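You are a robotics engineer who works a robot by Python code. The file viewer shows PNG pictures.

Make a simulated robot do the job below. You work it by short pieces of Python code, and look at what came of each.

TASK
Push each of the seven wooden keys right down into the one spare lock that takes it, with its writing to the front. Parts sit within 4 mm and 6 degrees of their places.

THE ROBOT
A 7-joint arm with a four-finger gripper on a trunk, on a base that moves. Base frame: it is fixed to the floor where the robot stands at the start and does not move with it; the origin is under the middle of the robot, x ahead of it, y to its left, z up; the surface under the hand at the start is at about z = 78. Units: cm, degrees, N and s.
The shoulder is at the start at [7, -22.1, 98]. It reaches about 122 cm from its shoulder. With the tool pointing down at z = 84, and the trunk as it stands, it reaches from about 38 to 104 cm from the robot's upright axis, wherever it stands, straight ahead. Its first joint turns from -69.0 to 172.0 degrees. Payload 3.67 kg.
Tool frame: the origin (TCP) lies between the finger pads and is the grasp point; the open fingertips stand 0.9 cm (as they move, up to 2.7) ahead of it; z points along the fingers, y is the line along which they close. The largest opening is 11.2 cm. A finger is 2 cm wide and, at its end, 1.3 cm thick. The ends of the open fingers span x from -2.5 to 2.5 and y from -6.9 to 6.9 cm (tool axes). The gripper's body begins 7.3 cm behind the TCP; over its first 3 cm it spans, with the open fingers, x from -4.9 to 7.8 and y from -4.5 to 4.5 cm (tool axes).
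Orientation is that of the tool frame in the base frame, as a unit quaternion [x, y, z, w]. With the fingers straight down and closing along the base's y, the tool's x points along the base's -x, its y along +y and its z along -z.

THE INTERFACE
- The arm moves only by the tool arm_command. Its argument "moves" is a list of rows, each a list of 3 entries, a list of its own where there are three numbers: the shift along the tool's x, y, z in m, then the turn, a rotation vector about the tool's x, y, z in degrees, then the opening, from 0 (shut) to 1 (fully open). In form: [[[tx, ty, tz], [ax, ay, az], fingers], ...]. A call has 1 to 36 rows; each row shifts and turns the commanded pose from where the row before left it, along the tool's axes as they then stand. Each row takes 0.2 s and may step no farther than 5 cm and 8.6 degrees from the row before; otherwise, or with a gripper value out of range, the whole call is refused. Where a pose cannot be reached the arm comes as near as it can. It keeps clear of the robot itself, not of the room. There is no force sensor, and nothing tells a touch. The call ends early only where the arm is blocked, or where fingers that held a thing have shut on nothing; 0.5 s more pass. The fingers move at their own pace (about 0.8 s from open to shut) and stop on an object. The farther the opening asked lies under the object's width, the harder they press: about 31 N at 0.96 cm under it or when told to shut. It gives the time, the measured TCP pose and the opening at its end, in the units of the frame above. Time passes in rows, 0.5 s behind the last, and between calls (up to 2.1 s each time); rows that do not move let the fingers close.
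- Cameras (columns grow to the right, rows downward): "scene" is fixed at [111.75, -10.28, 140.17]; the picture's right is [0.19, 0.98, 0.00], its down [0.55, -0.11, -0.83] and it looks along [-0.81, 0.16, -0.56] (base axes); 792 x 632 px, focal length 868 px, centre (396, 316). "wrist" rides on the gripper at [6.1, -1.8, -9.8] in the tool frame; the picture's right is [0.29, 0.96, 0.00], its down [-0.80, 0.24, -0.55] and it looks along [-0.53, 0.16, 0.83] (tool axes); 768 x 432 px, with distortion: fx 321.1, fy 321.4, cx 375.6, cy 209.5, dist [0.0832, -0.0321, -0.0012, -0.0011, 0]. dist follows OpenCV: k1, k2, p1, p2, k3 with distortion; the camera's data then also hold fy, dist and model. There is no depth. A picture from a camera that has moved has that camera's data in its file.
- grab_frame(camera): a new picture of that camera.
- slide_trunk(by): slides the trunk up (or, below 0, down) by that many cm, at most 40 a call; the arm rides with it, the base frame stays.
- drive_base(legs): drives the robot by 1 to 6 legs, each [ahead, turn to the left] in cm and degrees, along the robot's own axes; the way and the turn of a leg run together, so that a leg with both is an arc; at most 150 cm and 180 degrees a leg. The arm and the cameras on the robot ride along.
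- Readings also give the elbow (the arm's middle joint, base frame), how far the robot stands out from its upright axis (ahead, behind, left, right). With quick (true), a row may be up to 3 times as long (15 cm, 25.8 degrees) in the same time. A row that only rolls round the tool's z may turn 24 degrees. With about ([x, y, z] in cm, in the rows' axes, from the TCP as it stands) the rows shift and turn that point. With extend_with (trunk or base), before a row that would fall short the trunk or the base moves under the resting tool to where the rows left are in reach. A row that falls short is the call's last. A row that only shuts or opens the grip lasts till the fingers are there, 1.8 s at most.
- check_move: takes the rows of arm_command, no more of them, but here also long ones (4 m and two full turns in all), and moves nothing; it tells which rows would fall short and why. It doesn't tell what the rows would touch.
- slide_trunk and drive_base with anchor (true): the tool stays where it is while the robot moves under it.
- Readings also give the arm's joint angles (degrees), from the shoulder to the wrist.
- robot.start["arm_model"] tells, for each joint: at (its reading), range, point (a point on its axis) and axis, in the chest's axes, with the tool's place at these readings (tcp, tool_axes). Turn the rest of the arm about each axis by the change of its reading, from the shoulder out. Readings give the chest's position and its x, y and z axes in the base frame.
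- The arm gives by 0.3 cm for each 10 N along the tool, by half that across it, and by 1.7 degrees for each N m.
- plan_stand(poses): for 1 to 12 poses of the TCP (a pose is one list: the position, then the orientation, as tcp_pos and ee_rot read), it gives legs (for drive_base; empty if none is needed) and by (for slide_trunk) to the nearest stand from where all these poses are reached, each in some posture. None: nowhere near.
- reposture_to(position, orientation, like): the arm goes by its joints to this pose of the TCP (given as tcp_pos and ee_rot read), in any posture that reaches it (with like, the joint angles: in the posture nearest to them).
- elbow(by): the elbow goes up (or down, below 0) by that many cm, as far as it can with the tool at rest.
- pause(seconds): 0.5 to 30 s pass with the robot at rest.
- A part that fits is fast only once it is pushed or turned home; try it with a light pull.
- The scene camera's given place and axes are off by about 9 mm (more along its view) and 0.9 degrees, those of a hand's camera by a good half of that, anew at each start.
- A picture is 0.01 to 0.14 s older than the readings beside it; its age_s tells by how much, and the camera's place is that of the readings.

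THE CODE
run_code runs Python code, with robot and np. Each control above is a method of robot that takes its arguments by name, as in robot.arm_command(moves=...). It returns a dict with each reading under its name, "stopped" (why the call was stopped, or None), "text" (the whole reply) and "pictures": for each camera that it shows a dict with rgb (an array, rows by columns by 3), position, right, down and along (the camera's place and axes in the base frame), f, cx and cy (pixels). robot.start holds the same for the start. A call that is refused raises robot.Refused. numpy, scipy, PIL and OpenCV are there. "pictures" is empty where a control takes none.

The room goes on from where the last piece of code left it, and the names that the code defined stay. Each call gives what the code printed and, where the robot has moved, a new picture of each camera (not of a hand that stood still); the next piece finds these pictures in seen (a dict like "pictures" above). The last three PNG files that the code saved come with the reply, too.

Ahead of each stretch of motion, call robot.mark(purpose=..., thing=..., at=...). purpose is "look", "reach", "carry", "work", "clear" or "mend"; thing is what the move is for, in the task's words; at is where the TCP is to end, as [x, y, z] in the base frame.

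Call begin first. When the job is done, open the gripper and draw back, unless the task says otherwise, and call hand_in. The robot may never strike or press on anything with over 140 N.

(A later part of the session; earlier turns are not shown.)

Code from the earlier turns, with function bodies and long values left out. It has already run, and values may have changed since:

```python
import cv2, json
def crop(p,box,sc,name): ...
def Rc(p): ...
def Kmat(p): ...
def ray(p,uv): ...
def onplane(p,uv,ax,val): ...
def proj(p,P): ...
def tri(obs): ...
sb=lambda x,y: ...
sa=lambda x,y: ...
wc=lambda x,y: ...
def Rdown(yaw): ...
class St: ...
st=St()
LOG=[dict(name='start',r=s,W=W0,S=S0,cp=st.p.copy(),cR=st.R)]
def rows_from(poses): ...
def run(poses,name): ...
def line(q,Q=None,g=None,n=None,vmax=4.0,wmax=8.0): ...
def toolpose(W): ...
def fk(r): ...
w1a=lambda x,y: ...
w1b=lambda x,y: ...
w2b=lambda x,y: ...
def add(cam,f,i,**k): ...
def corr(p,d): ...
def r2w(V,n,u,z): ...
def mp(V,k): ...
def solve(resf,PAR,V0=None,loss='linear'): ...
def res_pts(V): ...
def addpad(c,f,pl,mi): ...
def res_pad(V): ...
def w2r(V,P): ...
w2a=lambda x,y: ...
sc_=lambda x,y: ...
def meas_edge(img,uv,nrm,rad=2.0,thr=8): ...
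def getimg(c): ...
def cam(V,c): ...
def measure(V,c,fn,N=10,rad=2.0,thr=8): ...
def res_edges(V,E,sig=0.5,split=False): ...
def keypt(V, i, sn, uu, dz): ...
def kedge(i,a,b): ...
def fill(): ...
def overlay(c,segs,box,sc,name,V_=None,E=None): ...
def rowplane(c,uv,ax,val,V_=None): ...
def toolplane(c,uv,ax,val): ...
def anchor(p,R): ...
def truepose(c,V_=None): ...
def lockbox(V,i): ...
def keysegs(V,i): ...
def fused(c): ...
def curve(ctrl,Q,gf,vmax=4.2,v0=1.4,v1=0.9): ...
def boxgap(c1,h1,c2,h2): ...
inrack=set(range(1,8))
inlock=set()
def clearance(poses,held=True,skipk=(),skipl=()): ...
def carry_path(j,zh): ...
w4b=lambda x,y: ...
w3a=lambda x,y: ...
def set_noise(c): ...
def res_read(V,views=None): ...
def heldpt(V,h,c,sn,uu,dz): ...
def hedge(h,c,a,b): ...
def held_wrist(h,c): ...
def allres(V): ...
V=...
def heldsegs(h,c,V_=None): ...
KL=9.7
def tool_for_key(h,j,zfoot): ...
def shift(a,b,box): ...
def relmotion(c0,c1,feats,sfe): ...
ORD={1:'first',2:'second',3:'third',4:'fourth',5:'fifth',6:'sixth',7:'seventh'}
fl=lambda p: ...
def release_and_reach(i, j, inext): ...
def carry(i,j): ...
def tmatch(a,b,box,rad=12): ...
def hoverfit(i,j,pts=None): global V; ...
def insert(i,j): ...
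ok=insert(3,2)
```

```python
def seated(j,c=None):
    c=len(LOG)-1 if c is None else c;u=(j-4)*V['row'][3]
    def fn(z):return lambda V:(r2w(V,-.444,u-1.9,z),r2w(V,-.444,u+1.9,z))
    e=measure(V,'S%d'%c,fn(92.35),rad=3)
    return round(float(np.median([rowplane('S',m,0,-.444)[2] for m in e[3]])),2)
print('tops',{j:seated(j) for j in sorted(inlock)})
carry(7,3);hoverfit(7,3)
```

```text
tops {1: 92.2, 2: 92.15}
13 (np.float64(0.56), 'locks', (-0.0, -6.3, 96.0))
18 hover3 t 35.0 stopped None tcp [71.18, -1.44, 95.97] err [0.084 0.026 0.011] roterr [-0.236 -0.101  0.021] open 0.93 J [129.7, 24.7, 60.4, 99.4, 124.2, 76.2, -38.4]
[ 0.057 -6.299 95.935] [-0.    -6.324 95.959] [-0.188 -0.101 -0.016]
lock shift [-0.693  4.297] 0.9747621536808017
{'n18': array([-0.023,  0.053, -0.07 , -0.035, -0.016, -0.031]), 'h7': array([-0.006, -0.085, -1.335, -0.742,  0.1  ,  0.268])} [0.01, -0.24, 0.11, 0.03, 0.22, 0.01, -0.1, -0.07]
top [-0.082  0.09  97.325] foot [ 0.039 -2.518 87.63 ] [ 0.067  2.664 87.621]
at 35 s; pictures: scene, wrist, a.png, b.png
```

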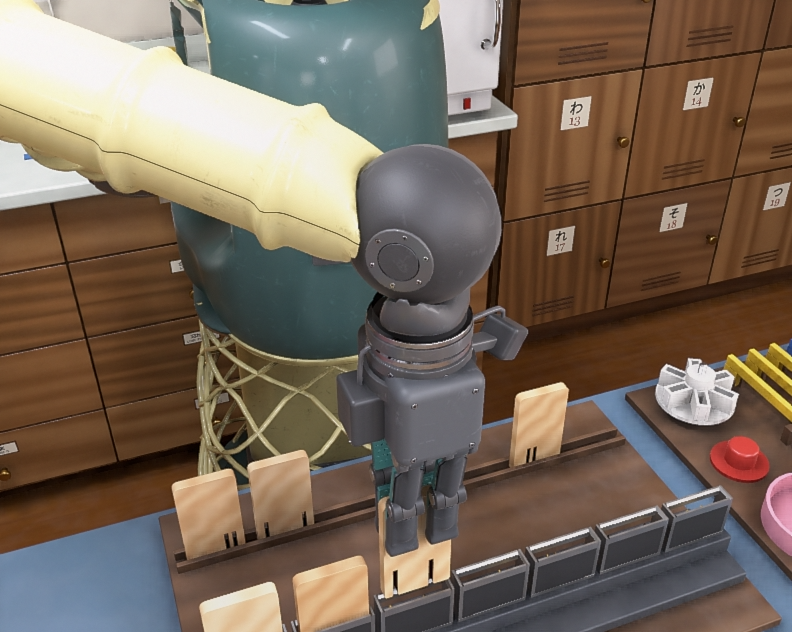

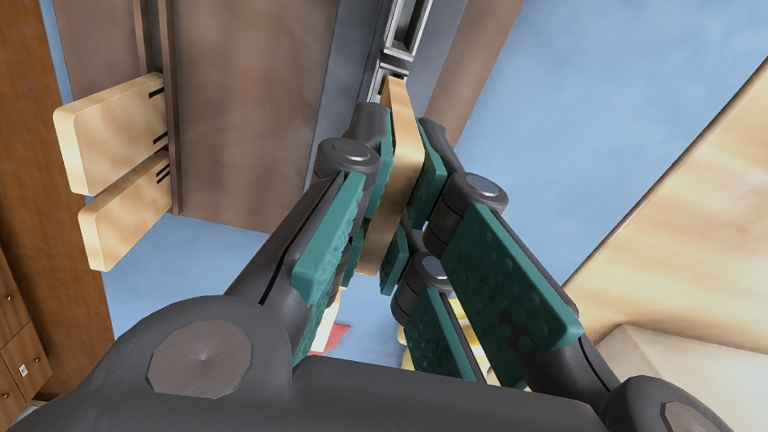

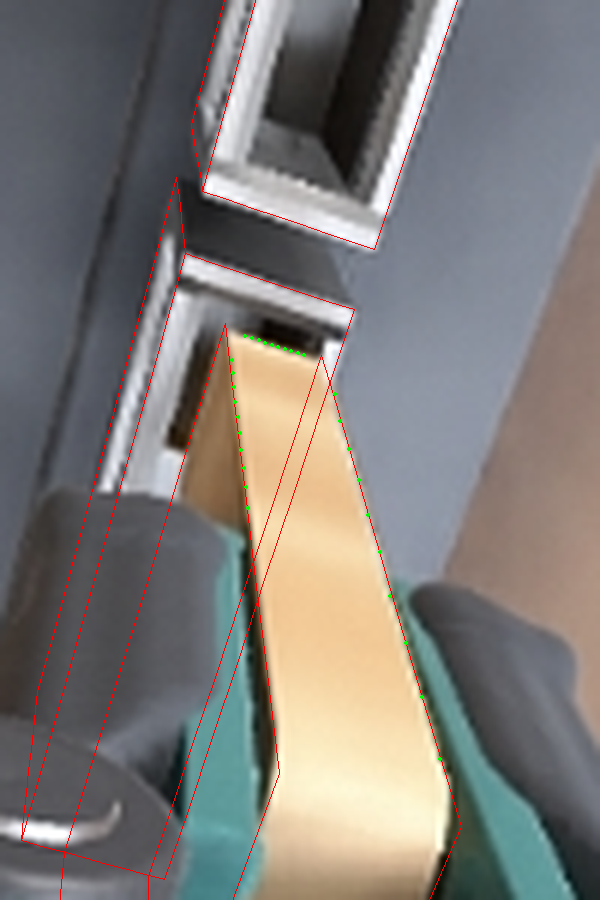

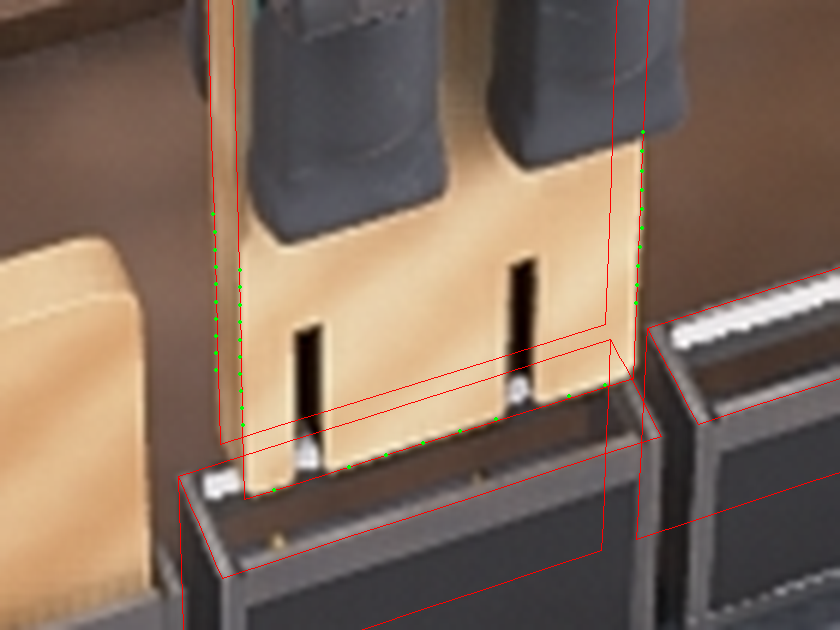

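```python
def insert(i,j):
    c=len(LOG)-1;h='h%d'%i;anchor(*truepose(c))
    robot.mark(purpose='work',thing='push the %s wooden key right down into its spare lock'%ORD[i],at=fl(tool_for_key(h,j,82.6)[0]))
    r=run([(*tool_for_key(h,j,z),0.0) for z in(87.3,86.9,86.45,85.9,85.2,84.4,83.6,82.9,82.45,82.15)],'home%d'%j)
    p,R=fused(c+1);ft=w2r(V,p+R.apply(V[h][:3]+[0,0,KL]));sl=shift(getimg(c),getimg(c+1),(385,125,425,200))[0],shift(getimg(c),getimg(c+1),(358,255,380,276))[0]
    print('foot',ft-[0,(j-4)*V['row'][3],0],'slip px',sl,r['chest axes'][2])
    return r['stopped'] is None and ft[2]<82.85 and np.abs(sl[0][1])<1.5
ok=insert(7,3);print(ok)
if ok: release_and_reach(7,3,1)
```

```text
19 home3 t 37.3 stopped None tcp [71.13, -1.53, 90.98] err [-0.044 -0.007  0.466] roterr [ 0.006 -0.083  0.237] open 0.93 J [126.8, 24.6, 59.0, 100.7, 122.0, 73.2, -37.9]
foot [-0.09  -0.037 82.589] slip px (array([0.018, 0.269], dtype=float32), array([-0.405, -2.303], dtype=float32)) [-0.0006, -0.0002, 1.0]
True
20 clear3 t 38.8 stopped None tcp [71.31, -1.44, 95.4] err [ 0.136  0.083 -0.2  ] roterr [0.08  0.005 0.236] open 3.25 J [129.4, 24.5, 60.2, 99.0, 124.8, 76.3, -39.3]
10 (np.float64(1.11), 'K1', (-15.5, -19.2, 87.6))
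21 grasp1 t 41.7 stopped None tcp [58.03, -16.88, 87.59] err [ 0.138 -0.212 -0.01 ] roterr [0.323 0.026 0.095] open 0.92 J [134.8, 45.7, 52.1, 125.2, 113.9, 71.5, -34.0]
[-15.452 -19.423  87.517] [-15.489 -19.189  87.6  ] [0.315 0.065 0.04 ]
row moved (array([ 0.109, -0.041], dtype=float32), 0.987)
at 42 s; pictures: scene, wrist
```

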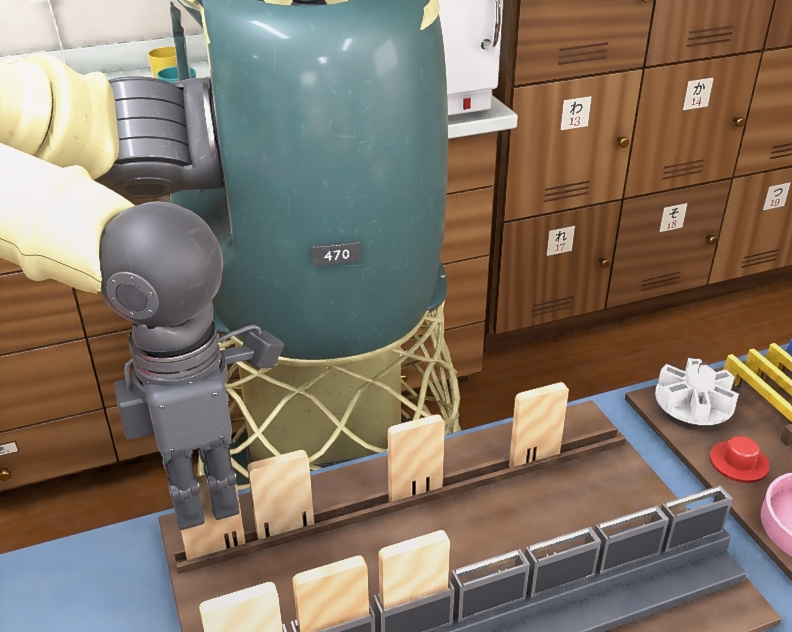

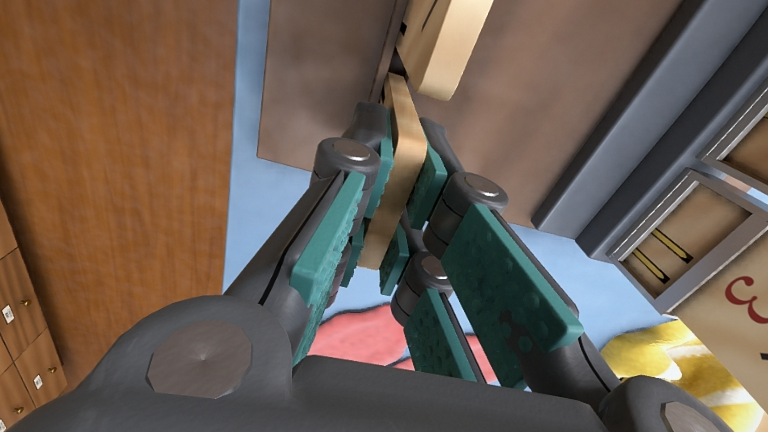

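```python
print('tops',{j:seated(j) for j in sorted(inlock)})
crop(LOG[-1]['W'],(590,130,768,380),5,'c.png')
def carry(i,j):
    anchor(*fused(len(LOG)-1));inrack.discard(i)
    du=w2r(V,st.p)[1]-(i-4)*V['row'][3]
    n0,u0,z0=w2r(V,st.p);u1=(j-4)*V['row'][3]+du;zh=z0+8.55
    ctrl=[(n0,u0,z0),(V['kn'][0],u0,z0+5),(n0+5,u0,zh+1.0),(-6.5,u1,zh+1.5),(0,u1,zh+1.4),(0,u1,zh)]
    if i<j:ctrl.insert(4,(-3.5,u1,zh+1.5))
    ps=curve([r2w(V,*c) for c in ctrl],Rdown(V['row'][2]),lambda x:0.0);cl=clearance(ps[:-1]);print(len(ps),cl);assert cl[0]>.7
    robot.mark(purpose='carry',thing=ORD[i]+' wooden key to its spare lock',at=fl(r2w(V,0,u1,zh)))
    run(ps,'hover%d'%j);p,R=fused(len(LOG)-1);print(w2r(V,p),w2r(V,st.p),np.degrees((R*st.R.inv()).as_rotvec()))
carry(1,4);hoverfit(1,4)
```

```text
tops {1: 92.2, 2: 92.16, 3: 92.2}
12 (np.float64(0.96), 'KL3', (-0.8, -0.2, 97.2))
22 hover4 t 44.6 stopped None tcp [69.99, 4.68, 95.94] err [-0.121  0.137 -0.127] roterr [0.    0.    0.095] open 0.92 J [129.1, 19.4, 62.2, 97.6, 125.9, 75.4, -35.2]
[-0.133 -0.147 95.936] [ 0.    -0.235 96.067] [0.012 0.061 0.041]
lock shift [2.579 0.214] 0.9607743621519422
{'n22': array([ 0.06 ,  0.024, -0.049, -0.013,  0.087,  0.054]), 'h1': array([ 0.2  , -0.06 , -1.183,  0.079,  0.3  ,  0.304])} [-0.04, -0.31, 0.03, -0.14, 0.18, 0.31, -0.25, -0.25]
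top [-0.155  0.011 97.171] foot [-0.185 -2.519 87.455] [-0.157  2.663 87.488]
at 45 s; pictures: scene, wrist, c.png, a.png, b.png
```

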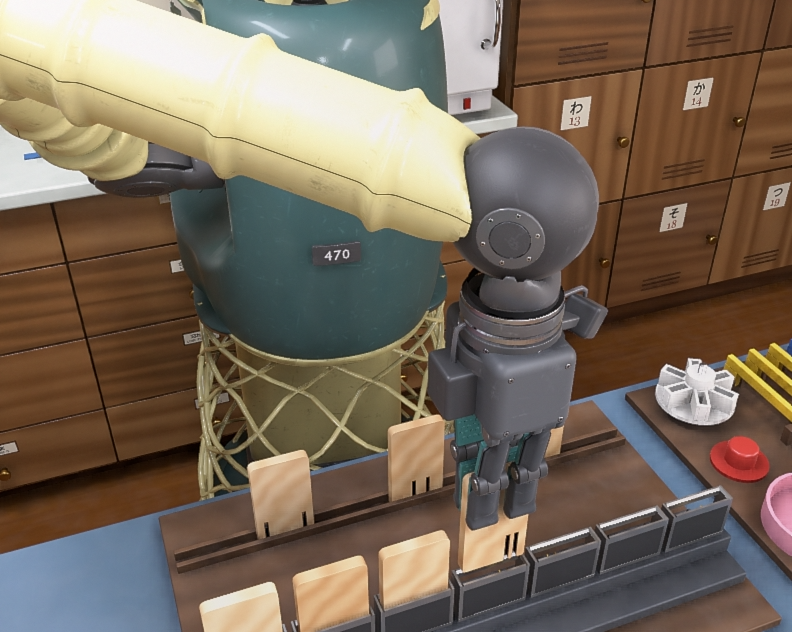

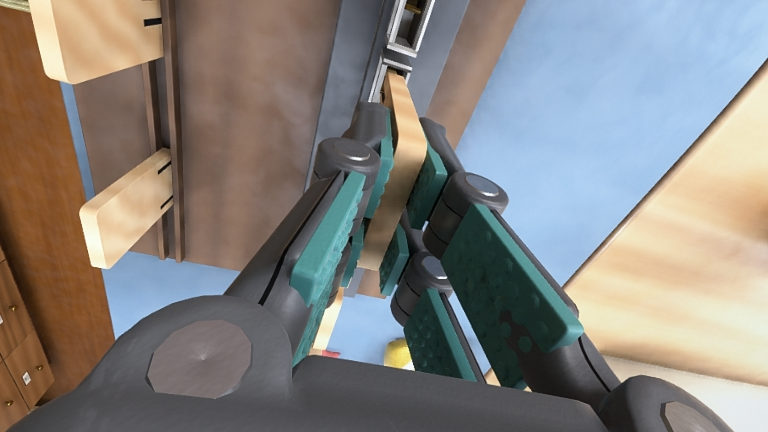

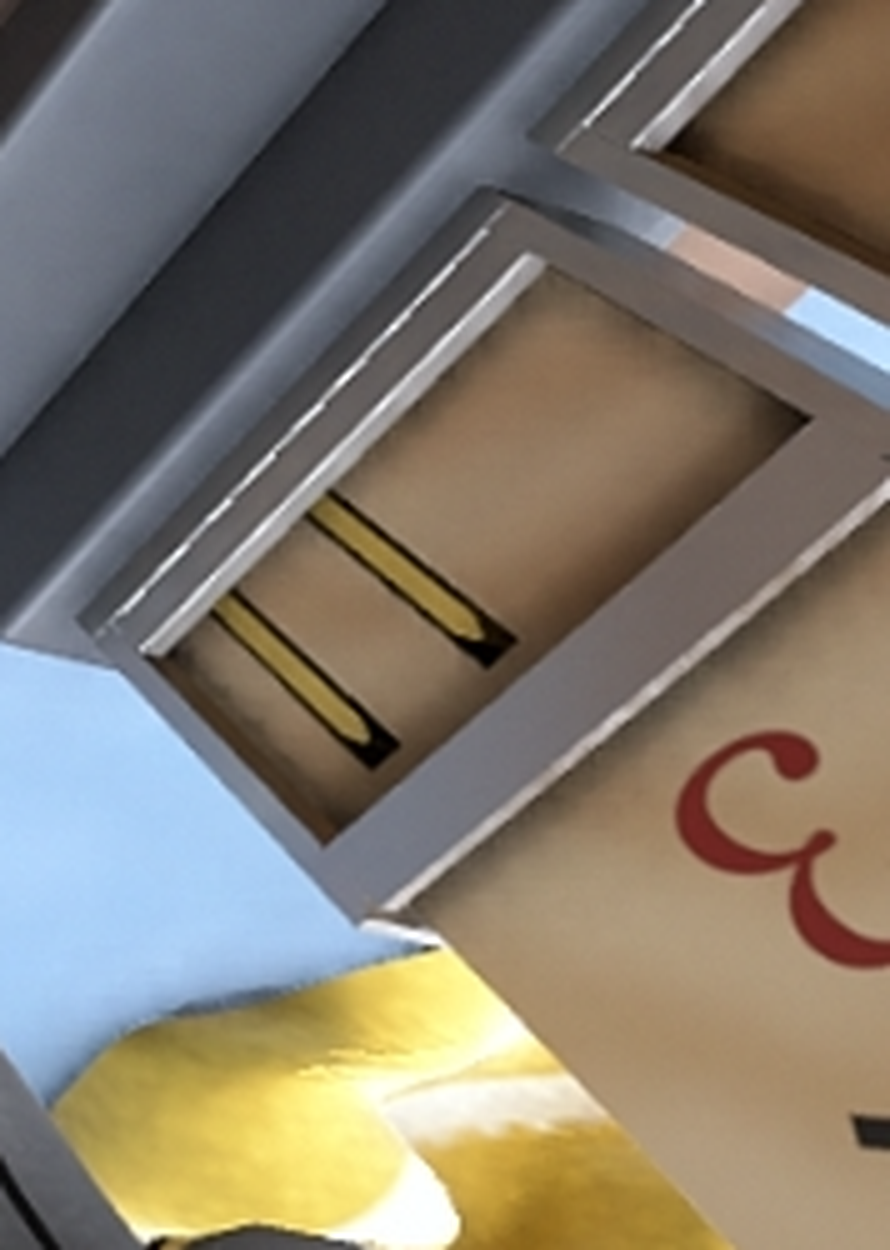

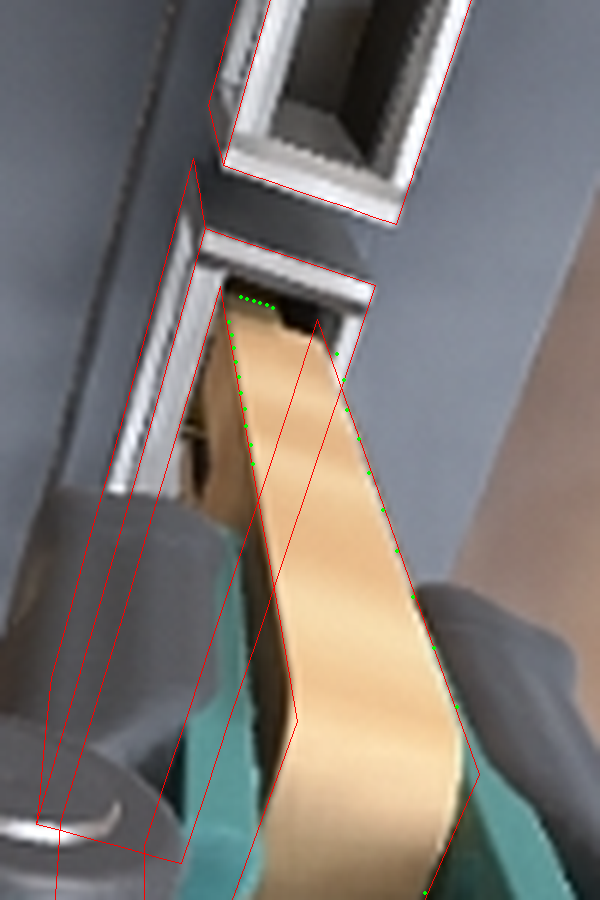

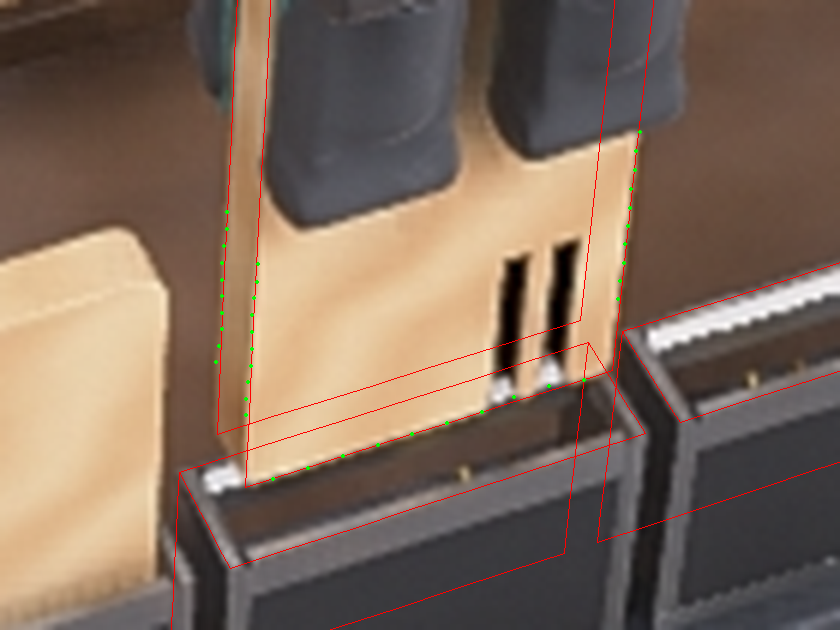

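```python
wz=lambda x,y:(590+x/5,130+y/5)
print('slot top',rowplane(21,wz(503,655),0,-.44),'window top',rowplane(21,wz(560,640),0,-.8),'rim',rowplane(21,wz(620,707),0,-.8))
print('slot length',rowplane('S',(proj(cam(V,'S'),r2w(V,0,0,88.5))[0].astype(int)-[70,60])+np.array([517,257])/6,0,.27)[2]-87.47)
def hoverfit(i,j,pts=None):
    global V
    c=len(LOG)-1;h='h%d'%i;S='S%d'%c
    if pts is None:
        d,cc=tmatch(getimg(4),getimg(c),(377,36,422,70));print('lock shift',d,cc)
        pts=[(('L',j+1,-1,-1),w4b(302,283)),(('L',j+1,1,-1),w4b(770,443)),(('L',j,-1,1),w4b(264,443)),(('L',j,1,1),w4b(724,598))];pts=[(k,np.array(uv)+d) for k,uv in pts]
    pg=w2r(V,fused(c-1)[0])
    P={'n%d'%c:(np.zeros(6),[.07]*3+[.1]*3),h:(np.array([(i-4)*V['row'][3]-pg[1],-.01,pg[2]-V['kd'][2],0,0,0]),[.12,.05,.08,.4,.4,.3])}
    for k in P:V[k]=P[k][0].copy()
    ed=held_wrist(h,c)+[(S,hedge(h,c,(1,1,5.2),(1,1,8.3))),(S,hedge(h,c,(1,-.85,KL),(1,.85,KL))),(c,hedge(h,c,(.45,1,9.47),(.75,1,9.47)))]
    for it in range(3):
        E_=[measure(V,cc_,fn,rad=4 if it==0 else 1.75) for cc_,fn in ed]
        if it:E_+=[measure(V,S,hedge(h,c,(sn,-1,5.5),(sn,-1,8.3)),rad=1.5) for sn in(-1,1)]
        E_=[e for e in E_ if e]
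        def rf(X):
            U={**V,**X};cm=cam(U,c)
            return np.concatenate([res_edges(U,E_,.7),res_read(U,[c])]+[(proj(cm,mp(U,k))[0]-uv)/.3 for k,uv in pts])
        X,sd,o=solve(rf,P,V,'soft_l1');V={**V,**X}
    print(X,[round(float(np.mean(x)*.5),2) for x in res_edges(V,E_,split=True)])
    off=np.array([0,(j-4)*V['row'][3],0])
    print('top',w2r(V,heldpt(V,h,c,0,0,0))-off,'foot',w2r(V,heldpt(V,h,c,0,-1,KL))-off,w2r(V,heldpt(V,h,c,0,1,KL))-off)
    segs=sum([lockbox(V,k) for k in(j,j+1) if k<8],[])+heldsegs(h,c)
    overlay(c,segs,(350,20,450,170),6,'a.png',E=E_)
    m=proj(cam(V,'S'),r2w(V,0,off[1],88.5))[0].astype(int);overlay(S,segs,(int(m[0]-70),int(m[1]-60),int(m[0]+70),int(m[1]+45)),6,'b.png',E=E_)
hoverfit(1,4)
```

```text
slot top [ -0.44  -19.627  85.419] window top [ -0.8   -19.105  85.886] rim [ -0.8   -19.225  86.606]
slot length 2.8216611913533995
lock shift [2.579 0.214] 0.9607743621519422
{'n22': array([ 0.077,  0.023, -0.086, -0.045,  0.08 ,  0.004]), 'h1': array([ 0.227, -0.074, -1.244, -0.4  , -0.452,  0.193])} [0.1, -0.28, 0.11, 0.06, 0.2, -0.09, -0.01, -0.04]
top [-0.16   0.059 97.266] foot [-0.106 -2.606 87.586] [-0.091  2.577 87.547]
at 45 s; pictures: a.png, b.png
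```

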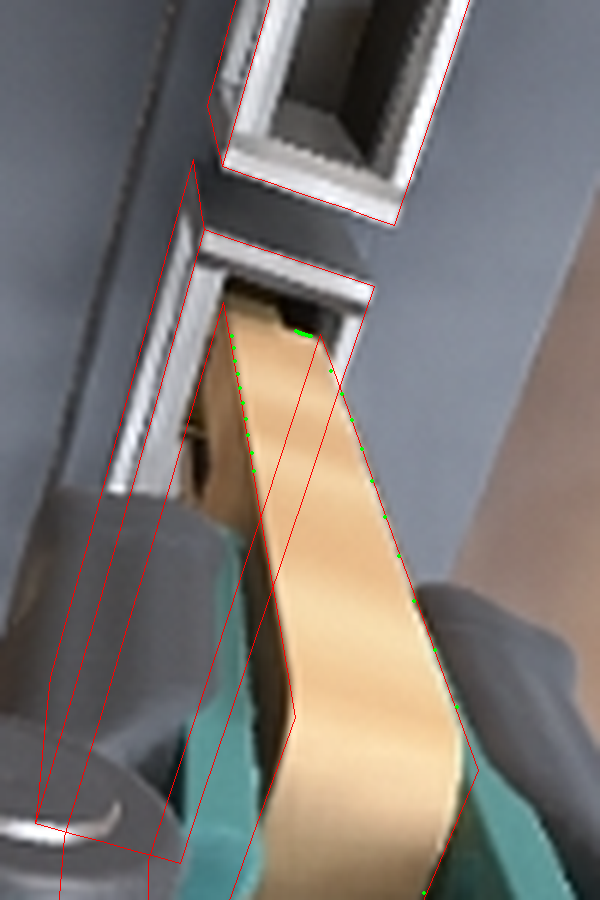

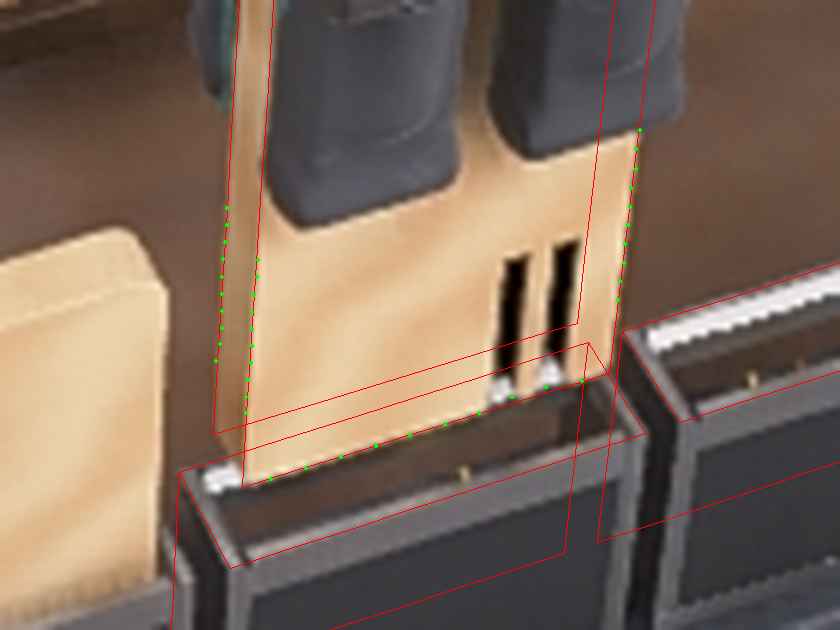

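```python
ok=insert(1,4);print(ok)
if ok:
    release_and_reach(1,4,6);print('tops',{j:seated(j) for j in sorted(inlock)})
    assert .8<LOG[-1]['r']['opening']<1.05
    carry(6,5);hoverfit(6,5)
```

```text
23 home4 t 46.7 stopped None tcp [70.14, 4.69, 91.16] err [-0.033  0.119  0.557] roterr [-0.247 -0.131 -0.172] open 0.92 J [126.9, 18.9, 60.1, 99.1, 124.0, 71.5, -34.3]
foot [-0.029  0.184 82.675] slip px (array([-0.009,  0.256], dtype=float32), array([-0.416, -0.667], dtype=float32)) [-0.0002, -0.0004, 1.0]
True
24 clear4 t 48.2 stopped None tcp [70.25, 4.66, 95.58] err [ 0.077  0.089 -0.02 ] roterr [-0.159 -0.205 -0.173] open 3.21 J [129.0, 19.3, 61.9, 97.5, 126.1, 74.9, -35.3]
10 (np.float64(1.11), 'K6', (-15.5, 12.8, 87.6))
25 grasp6 t 51.1 stopped None tcp [52.8, 14.87, 87.72] err [ 0.082 -0.022  0.12 ] roterr [0.074 0.087 0.021] open 0.93 J [132.0, 9.7, 63.5, 114.8, 125.3, 60.9, -13.8]
[-15.426  12.789  87.78 ] [-15.489  12.793  87.6  ] [ 0.038  0.143 -0.034]
row moved (array([-0.043,  0.106], dtype=float32), 0.992)
tops {1: 92.2, 2: 92.15, 3: 92.19, 4: 92.22}
9 (np.float64(1.19), 'KL4', (-0.9, 6.4, 97.4))
26 hover5 t 53.3 stopped None tcp [69.03, 11.13, 96.06] err [-0.008  0.047 -0.27 ] roterr [-0.249  0.061  0.021] open 0.93 J [128.5, 13.2, 63.9, 94.5, 127.4, 75.0, -32.0]
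[-0.081  6.481 96.079] [ 0.     6.393 96.33 ] [-0.196 -0.012 -0.032]
lock shift [1.138 3.888] 0.9354856152794375
{'n26': array([ 0.062,  0.066,  0.02 , -0.041, -0.034, -0.082]), 'h6': array([ 0.075, -0.075, -0.959, -0.584, -0.128,  0.161])} [0.08, -0.18, 0.09, 0.09, 0.16, -0.07, 0.04, -0.02]
top [-0.162  0.15  97.082] foot [-0.071 -2.5   87.398] [-0.053  2.682 87.367]
at 53 s; pictures: scene, wrist, a.png, b.png
```

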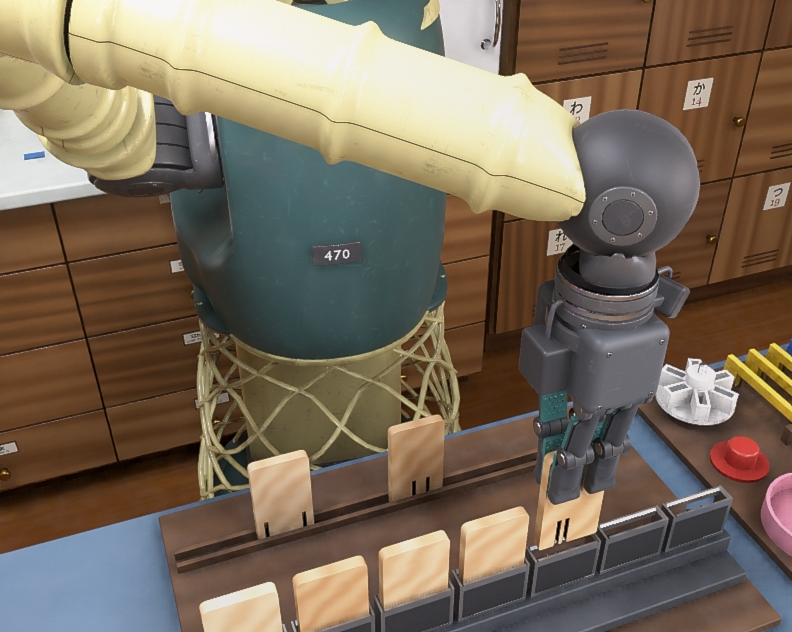

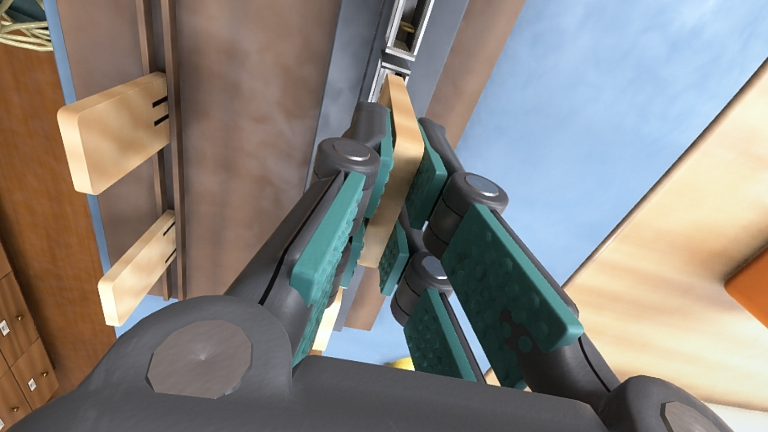

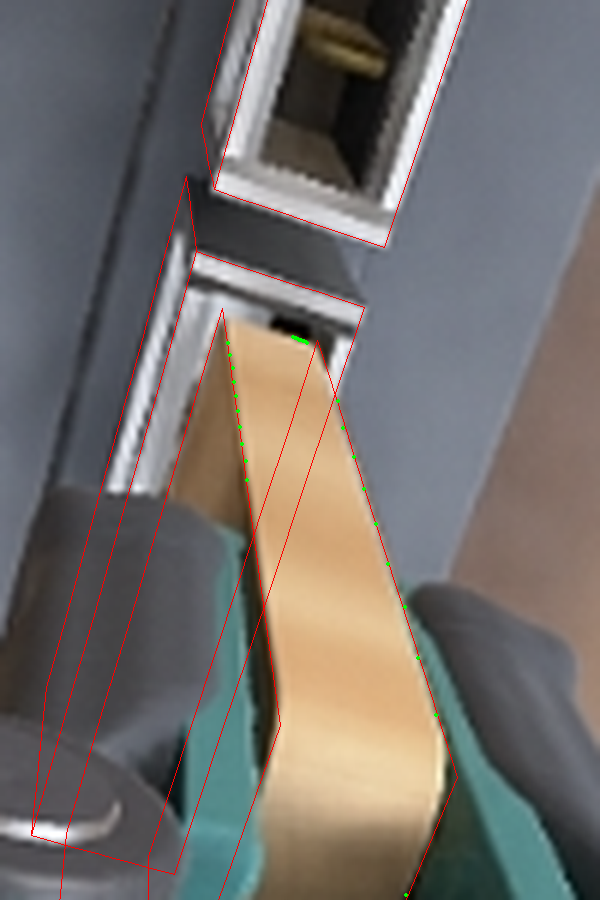

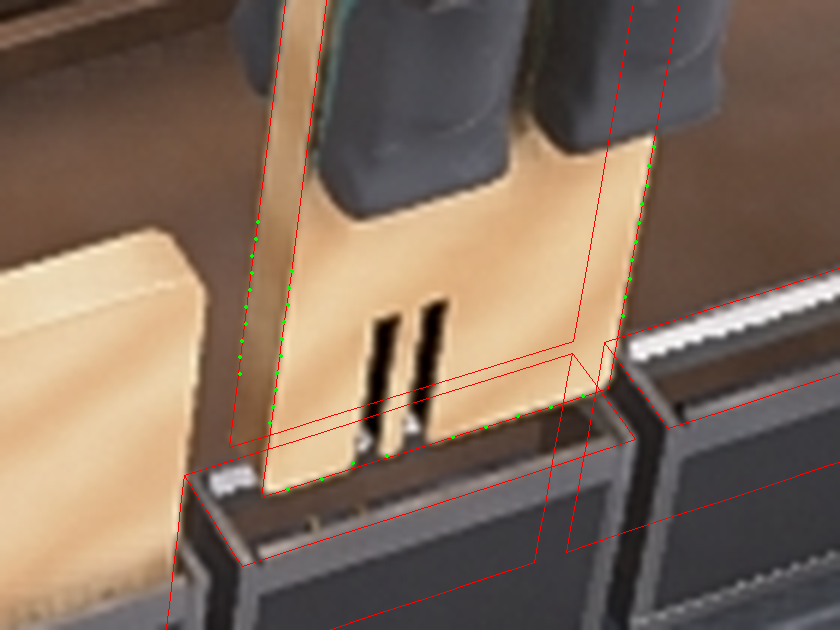

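```python
ok=insert(6,5);print(ok)
if ok:
    release_and_reach(6,5,2);print('tops',{j:seated(j) for j in sorted(inlock)})
    assert .8<LOG[-1]['r']['opening']<1.05
    crop(LOG[-1]['W'],(540,60,768,400),3,'c.png')
    carry(2,6);hoverfit(2,6)
```

```text
27 home5 t 55.5 stopped None tcp [69.28, 10.96, 91.41] err [ 0.166 -0.065  0.52 ] roterr [ 0.179 -0.173  0.182] open 0.93 J [126.2, 13.1, 62.1, 96.2, 125.6, 71.3, -31.7]
foot [ 0.035 -0.04  82.685] slip px (array([0.503, 0.541], dtype=float32), array([ 0.673, -0.651], dtype=float32)) [-0.0005, -0.0002, 1.0]
True
28 clear5 t 57.2 stopped None tcp [69.21, 11.02, 95.57] err [ 0.096 -0.005 -0.03 ] roterr [ 0.091 -0.099  0.182] open 3.22 J [128.0, 13.5, 63.9, 94.4, 127.5, 74.8, -32.8]
11 (np.float64(1.11), 'K2', (-15.5, -12.8, 87.6))
29 grasp2 t 60.4 stopped None tcp [56.82, -10.54, 87.77] err [-0.037 -0.184  0.17 ] roterr [-0.161 -0.013 -0.067] open 0.92 J [134.3, 38.5, 54.4, 125.4, 116.0, 68.4, -28.2]
[-15.6   -12.897  87.817] [-15.489 -12.793  87.6  ] [-0.115 -0.08  -0.071]
row moved (array([ 0.096, -0.044], dtype=float32), 0.988)
tops {1: 92.21, 2: 92.16, 3: 92.2, 4: 92.22, 5: 92.27}
13 (np.float64(1.09), 'KL5', (-0.8, 12.7, 97.5))
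30 hover6 t 63.5 stopped None tcp [68.06, 17.17, 96.3] err [ 0.04  -0.125 -0.067] roterr [-0.175  0.148 -0.228] open 0.92 J [128.3, 7.3, 65.1, 90.7, 129.4, 74.8, -30.1]
[ 0.014 12.631 96.293] [-0.    12.688 96.367] [-0.126  0.089 -0.178]
lock shift [ 0.964 -1.436] 0.9399902698733323
{'n30': array([-0.021,  0.083, -0.036, -0.028, -0.091, -0.003]), 'h2': array([ 0.189, -0.098, -1.049, -0.94 ,  0.025,  0.146])} [0.08, -0.27, 0.11, 0.03, 0.25, -0.08, 0.05, -0.02]
top [-0.11   0.04  97.414] foot [ 0.017 -2.568 87.719] [ 0.046  2.614 87.71 ]
at 63 s; pictures: scene, wrist, c.png, a.png, b.png
```

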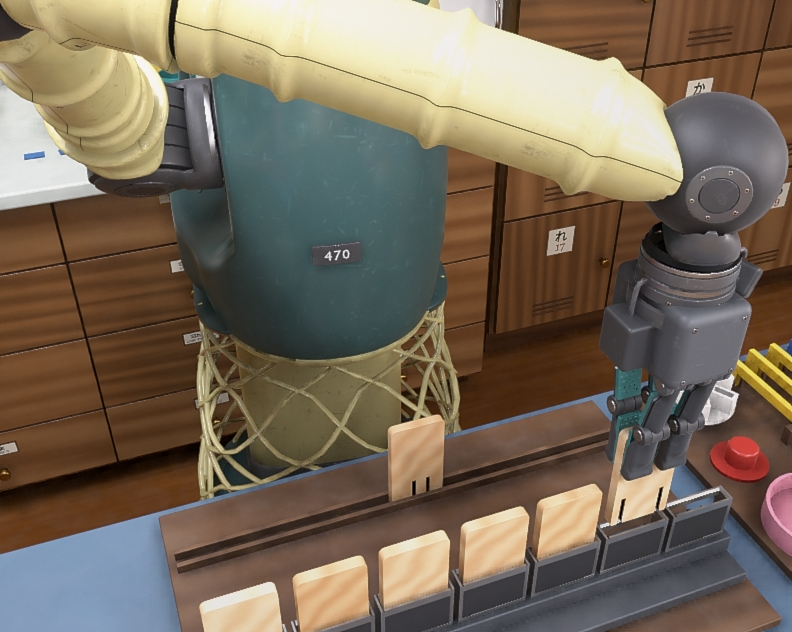

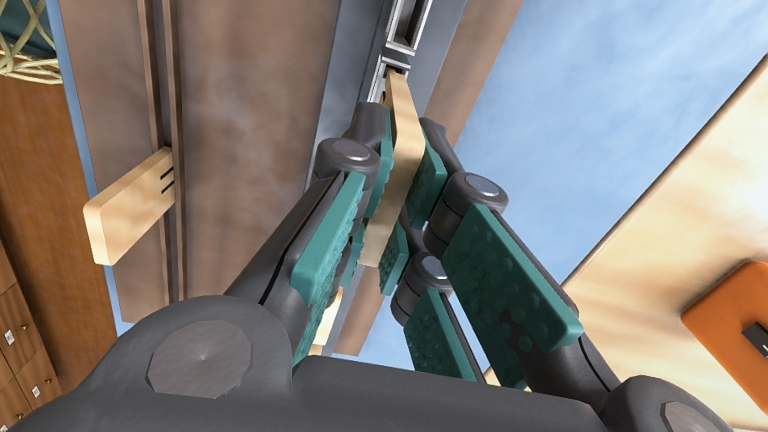

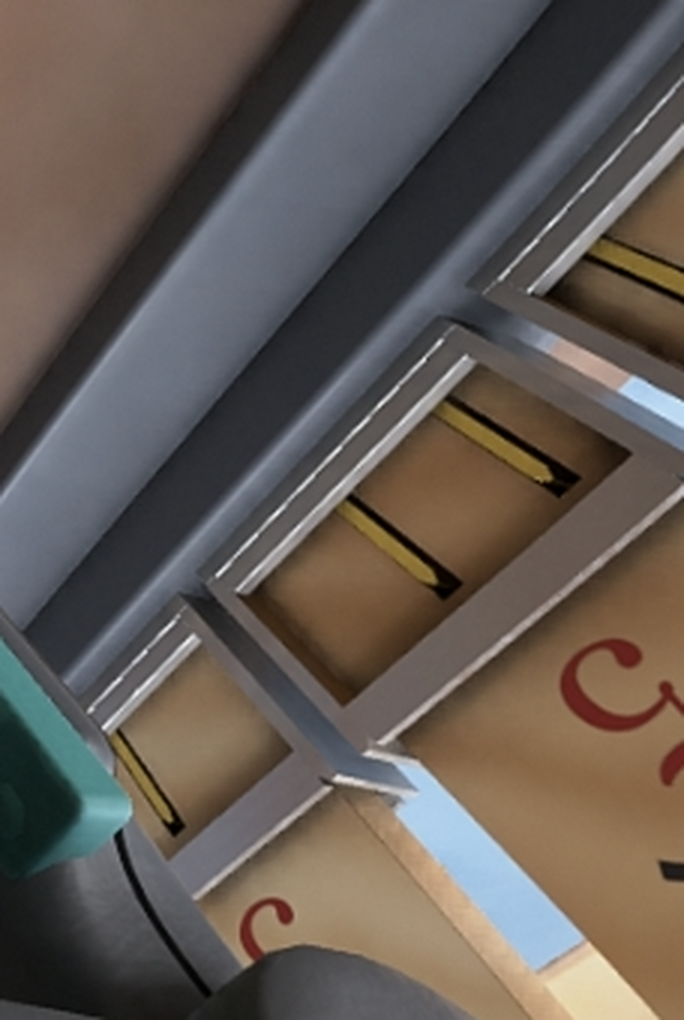

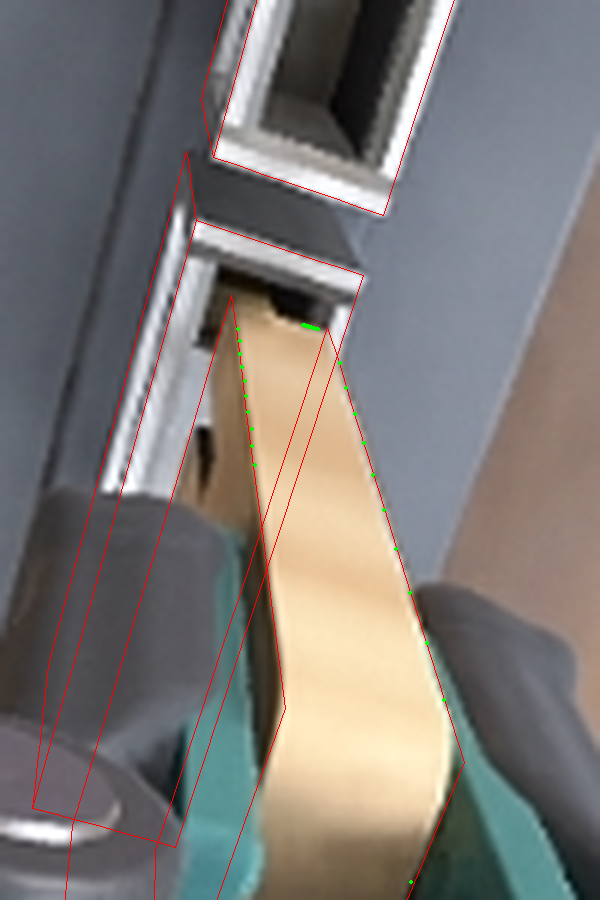

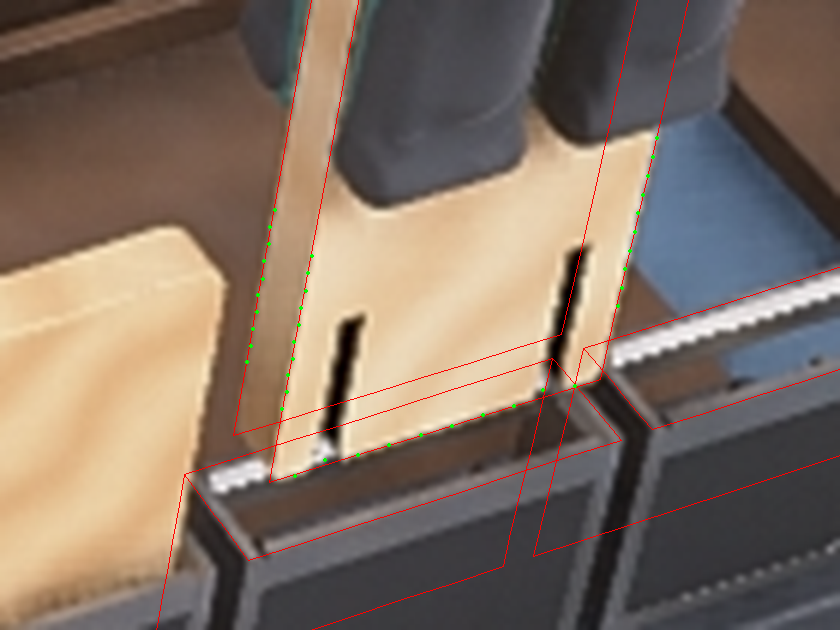

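```python
ok=insert(2,6);print(ok)
if ok:
    release_and_reach(2,6,4);print('tops',{j:seated(j) for j in sorted(inlock)})
    assert .8<LOG[-1]['r']['opening']<1.05
    crop(LOG[-1]['W'],(540,60,768,400),3,'c.png')
    carry(4,7);crop(LOG[-1]['W'],(365,30,435,100),16,'a.png')
```

```text
31 home6 t 65.7 stopped None tcp [68.16, 17.32, 91.31] err [0.046 0.095 0.51 ] roterr [ 0.126 -0.277  0.197] open 0.92 J [125.4, 6.9, 63.6, 92.0, 127.2, 71.7, -29.3]
foot [-0.086  0.127 82.637] slip px (array([1.288, 1.221], dtype=float32), array([ 1.317, -0.1  ], dtype=float32)) [-0.0007, -0.0006, 1.0]
True
32 clear6 t 67.2 stopped None tcp [68.23, 17.31, 95.55] err [ 0.116  0.085 -0.05 ] roterr [0.086 0.208 0.197] open 3.24 J [127.4, 7.2, 65.0, 90.1, 129.9, 74.9, -31.0]
10 (np.float64(1.11), 'K4', (-15.5, 0.0, 87.6))
33 grasp4 t 70.5 stopped None tcp [54.95, 2.3, 87.26] err [ 0.163  0.032 -0.34 ] roterr [-0.048 -0.41   0.344] open 0.91 J [132.9, 23.5, 58.7, 122.2, 119.9, 62.6, -19.2]
[-15.381   0.033  87.356] [-15.489   0.     87.6  ] [ 0.007 -0.396  0.318]
row moved (array([ 0.15 , -0.019], dtype=float32), 0.984)
tops {1: 92.2, 2: 92.15, 3: 92.19, 4: 92.22, 5: 92.27, 6: 92.29}
12 (np.float64(1.23), 'KL6', (-0.8, 19.2, 97.0))
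34 hover7 t 73.3 stopped None tcp [66.87, 23.71, 96.04] err [-0.093 -0.033  0.134] roterr [-0.026  0.323 -0.228] open 0.91 J [127.5, 1.2, 66.6, 86.1, 130.9, 74.9, -28.0]
[-0.124 19.202 96.025] [ 0.    19.222 95.906] [-0.01   0.26  -0.274]
at 73 s; pictures: scene, wrist, c.png, a.png
```

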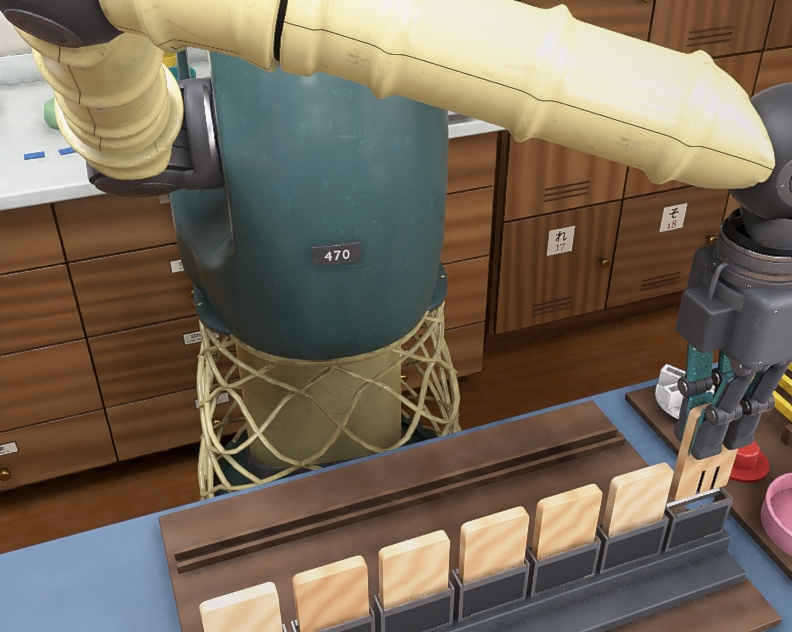

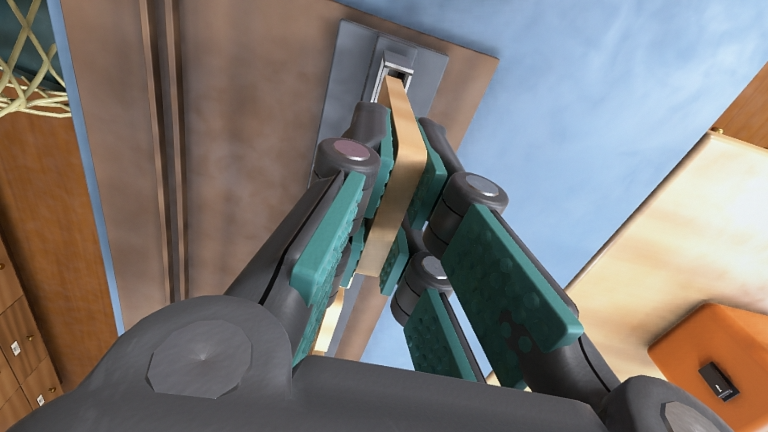

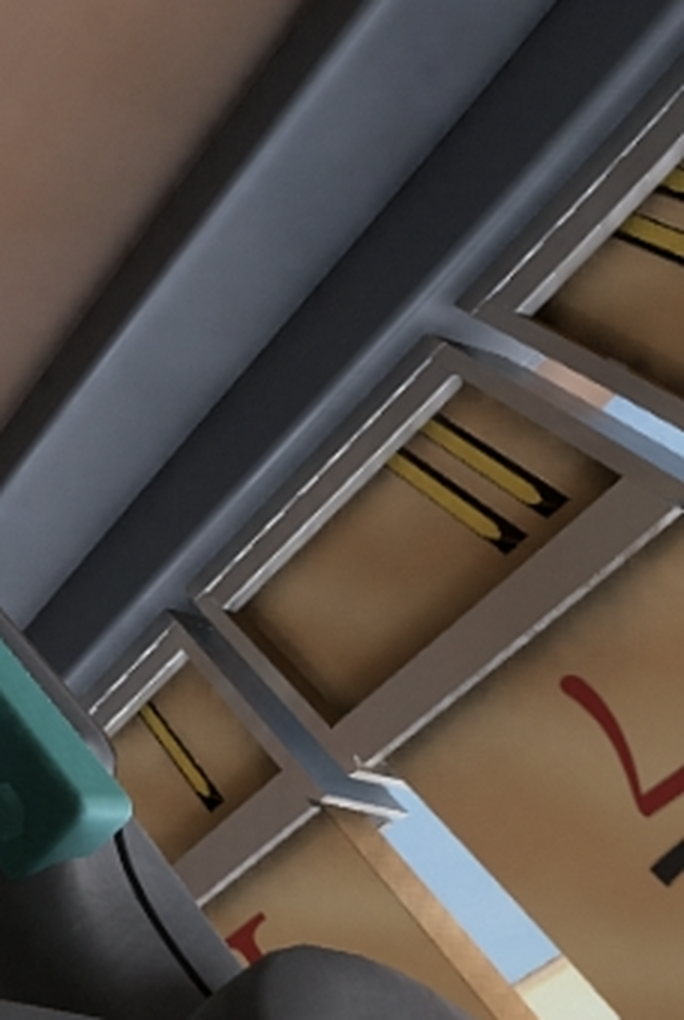

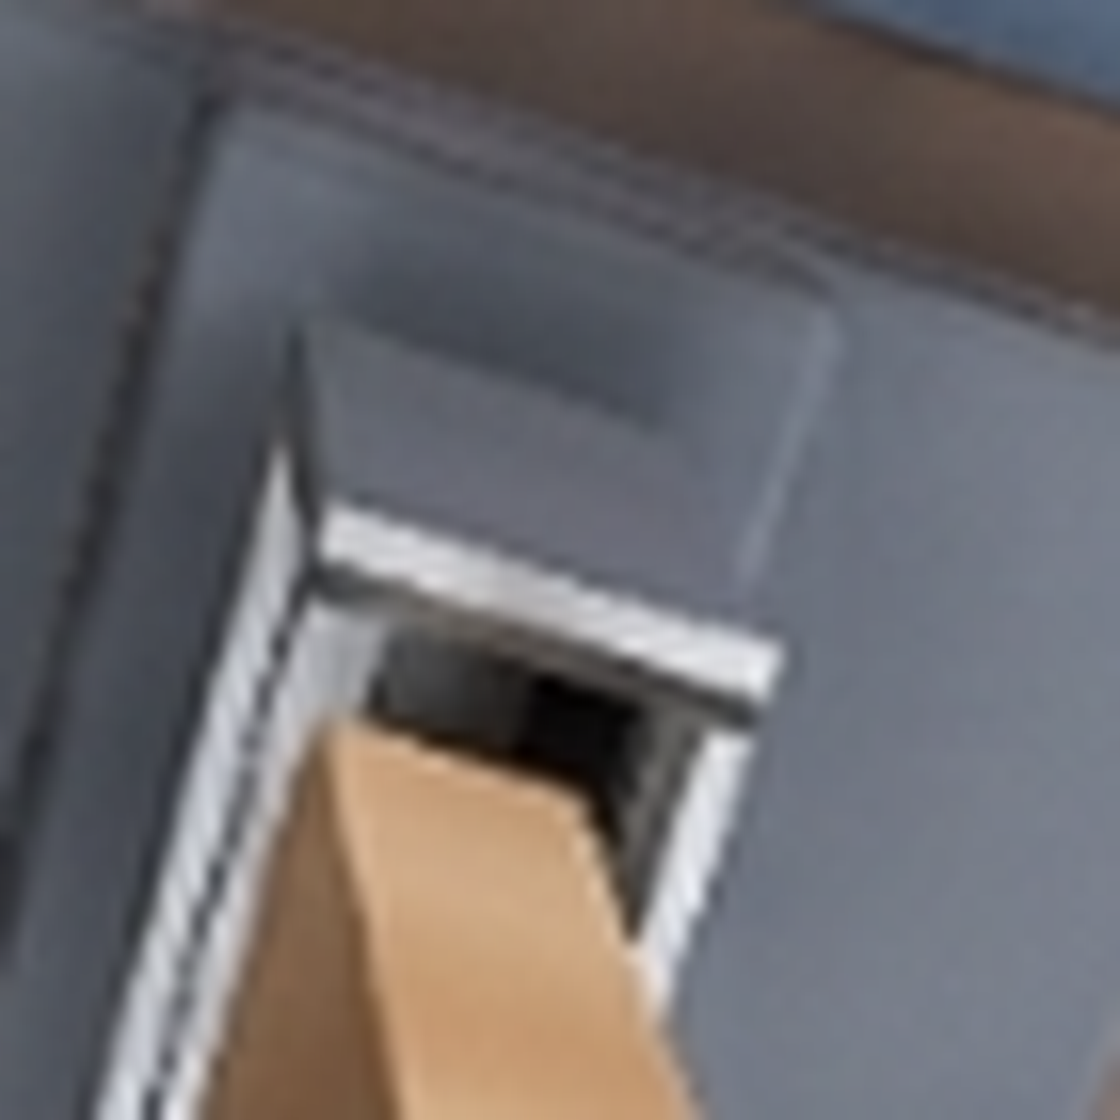

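```python
hoverfit(4,7,pts=[(('L',7,-1,1),np.array(w4b(328,498))),(('L',7,1,1),np.array(w4b(788,648)))])
```

```text
{'n34': array([-0.031,  0.026,  0.076, -0.019, -0.055, -0.091]), 'h4': array([-0.028,  0.029, -1.228,  0.464,  0.006, -0.117])} [0.09, 0.08, -0.05, 0.1, -0.13, 0.06, 0.18, -0.18]
top [-0.137 -0.092 97.19 ] foot [-0.27  -2.683 87.491] [-0.256  2.499 87.491]
at 73 s; pictures: a.png, b.png
```

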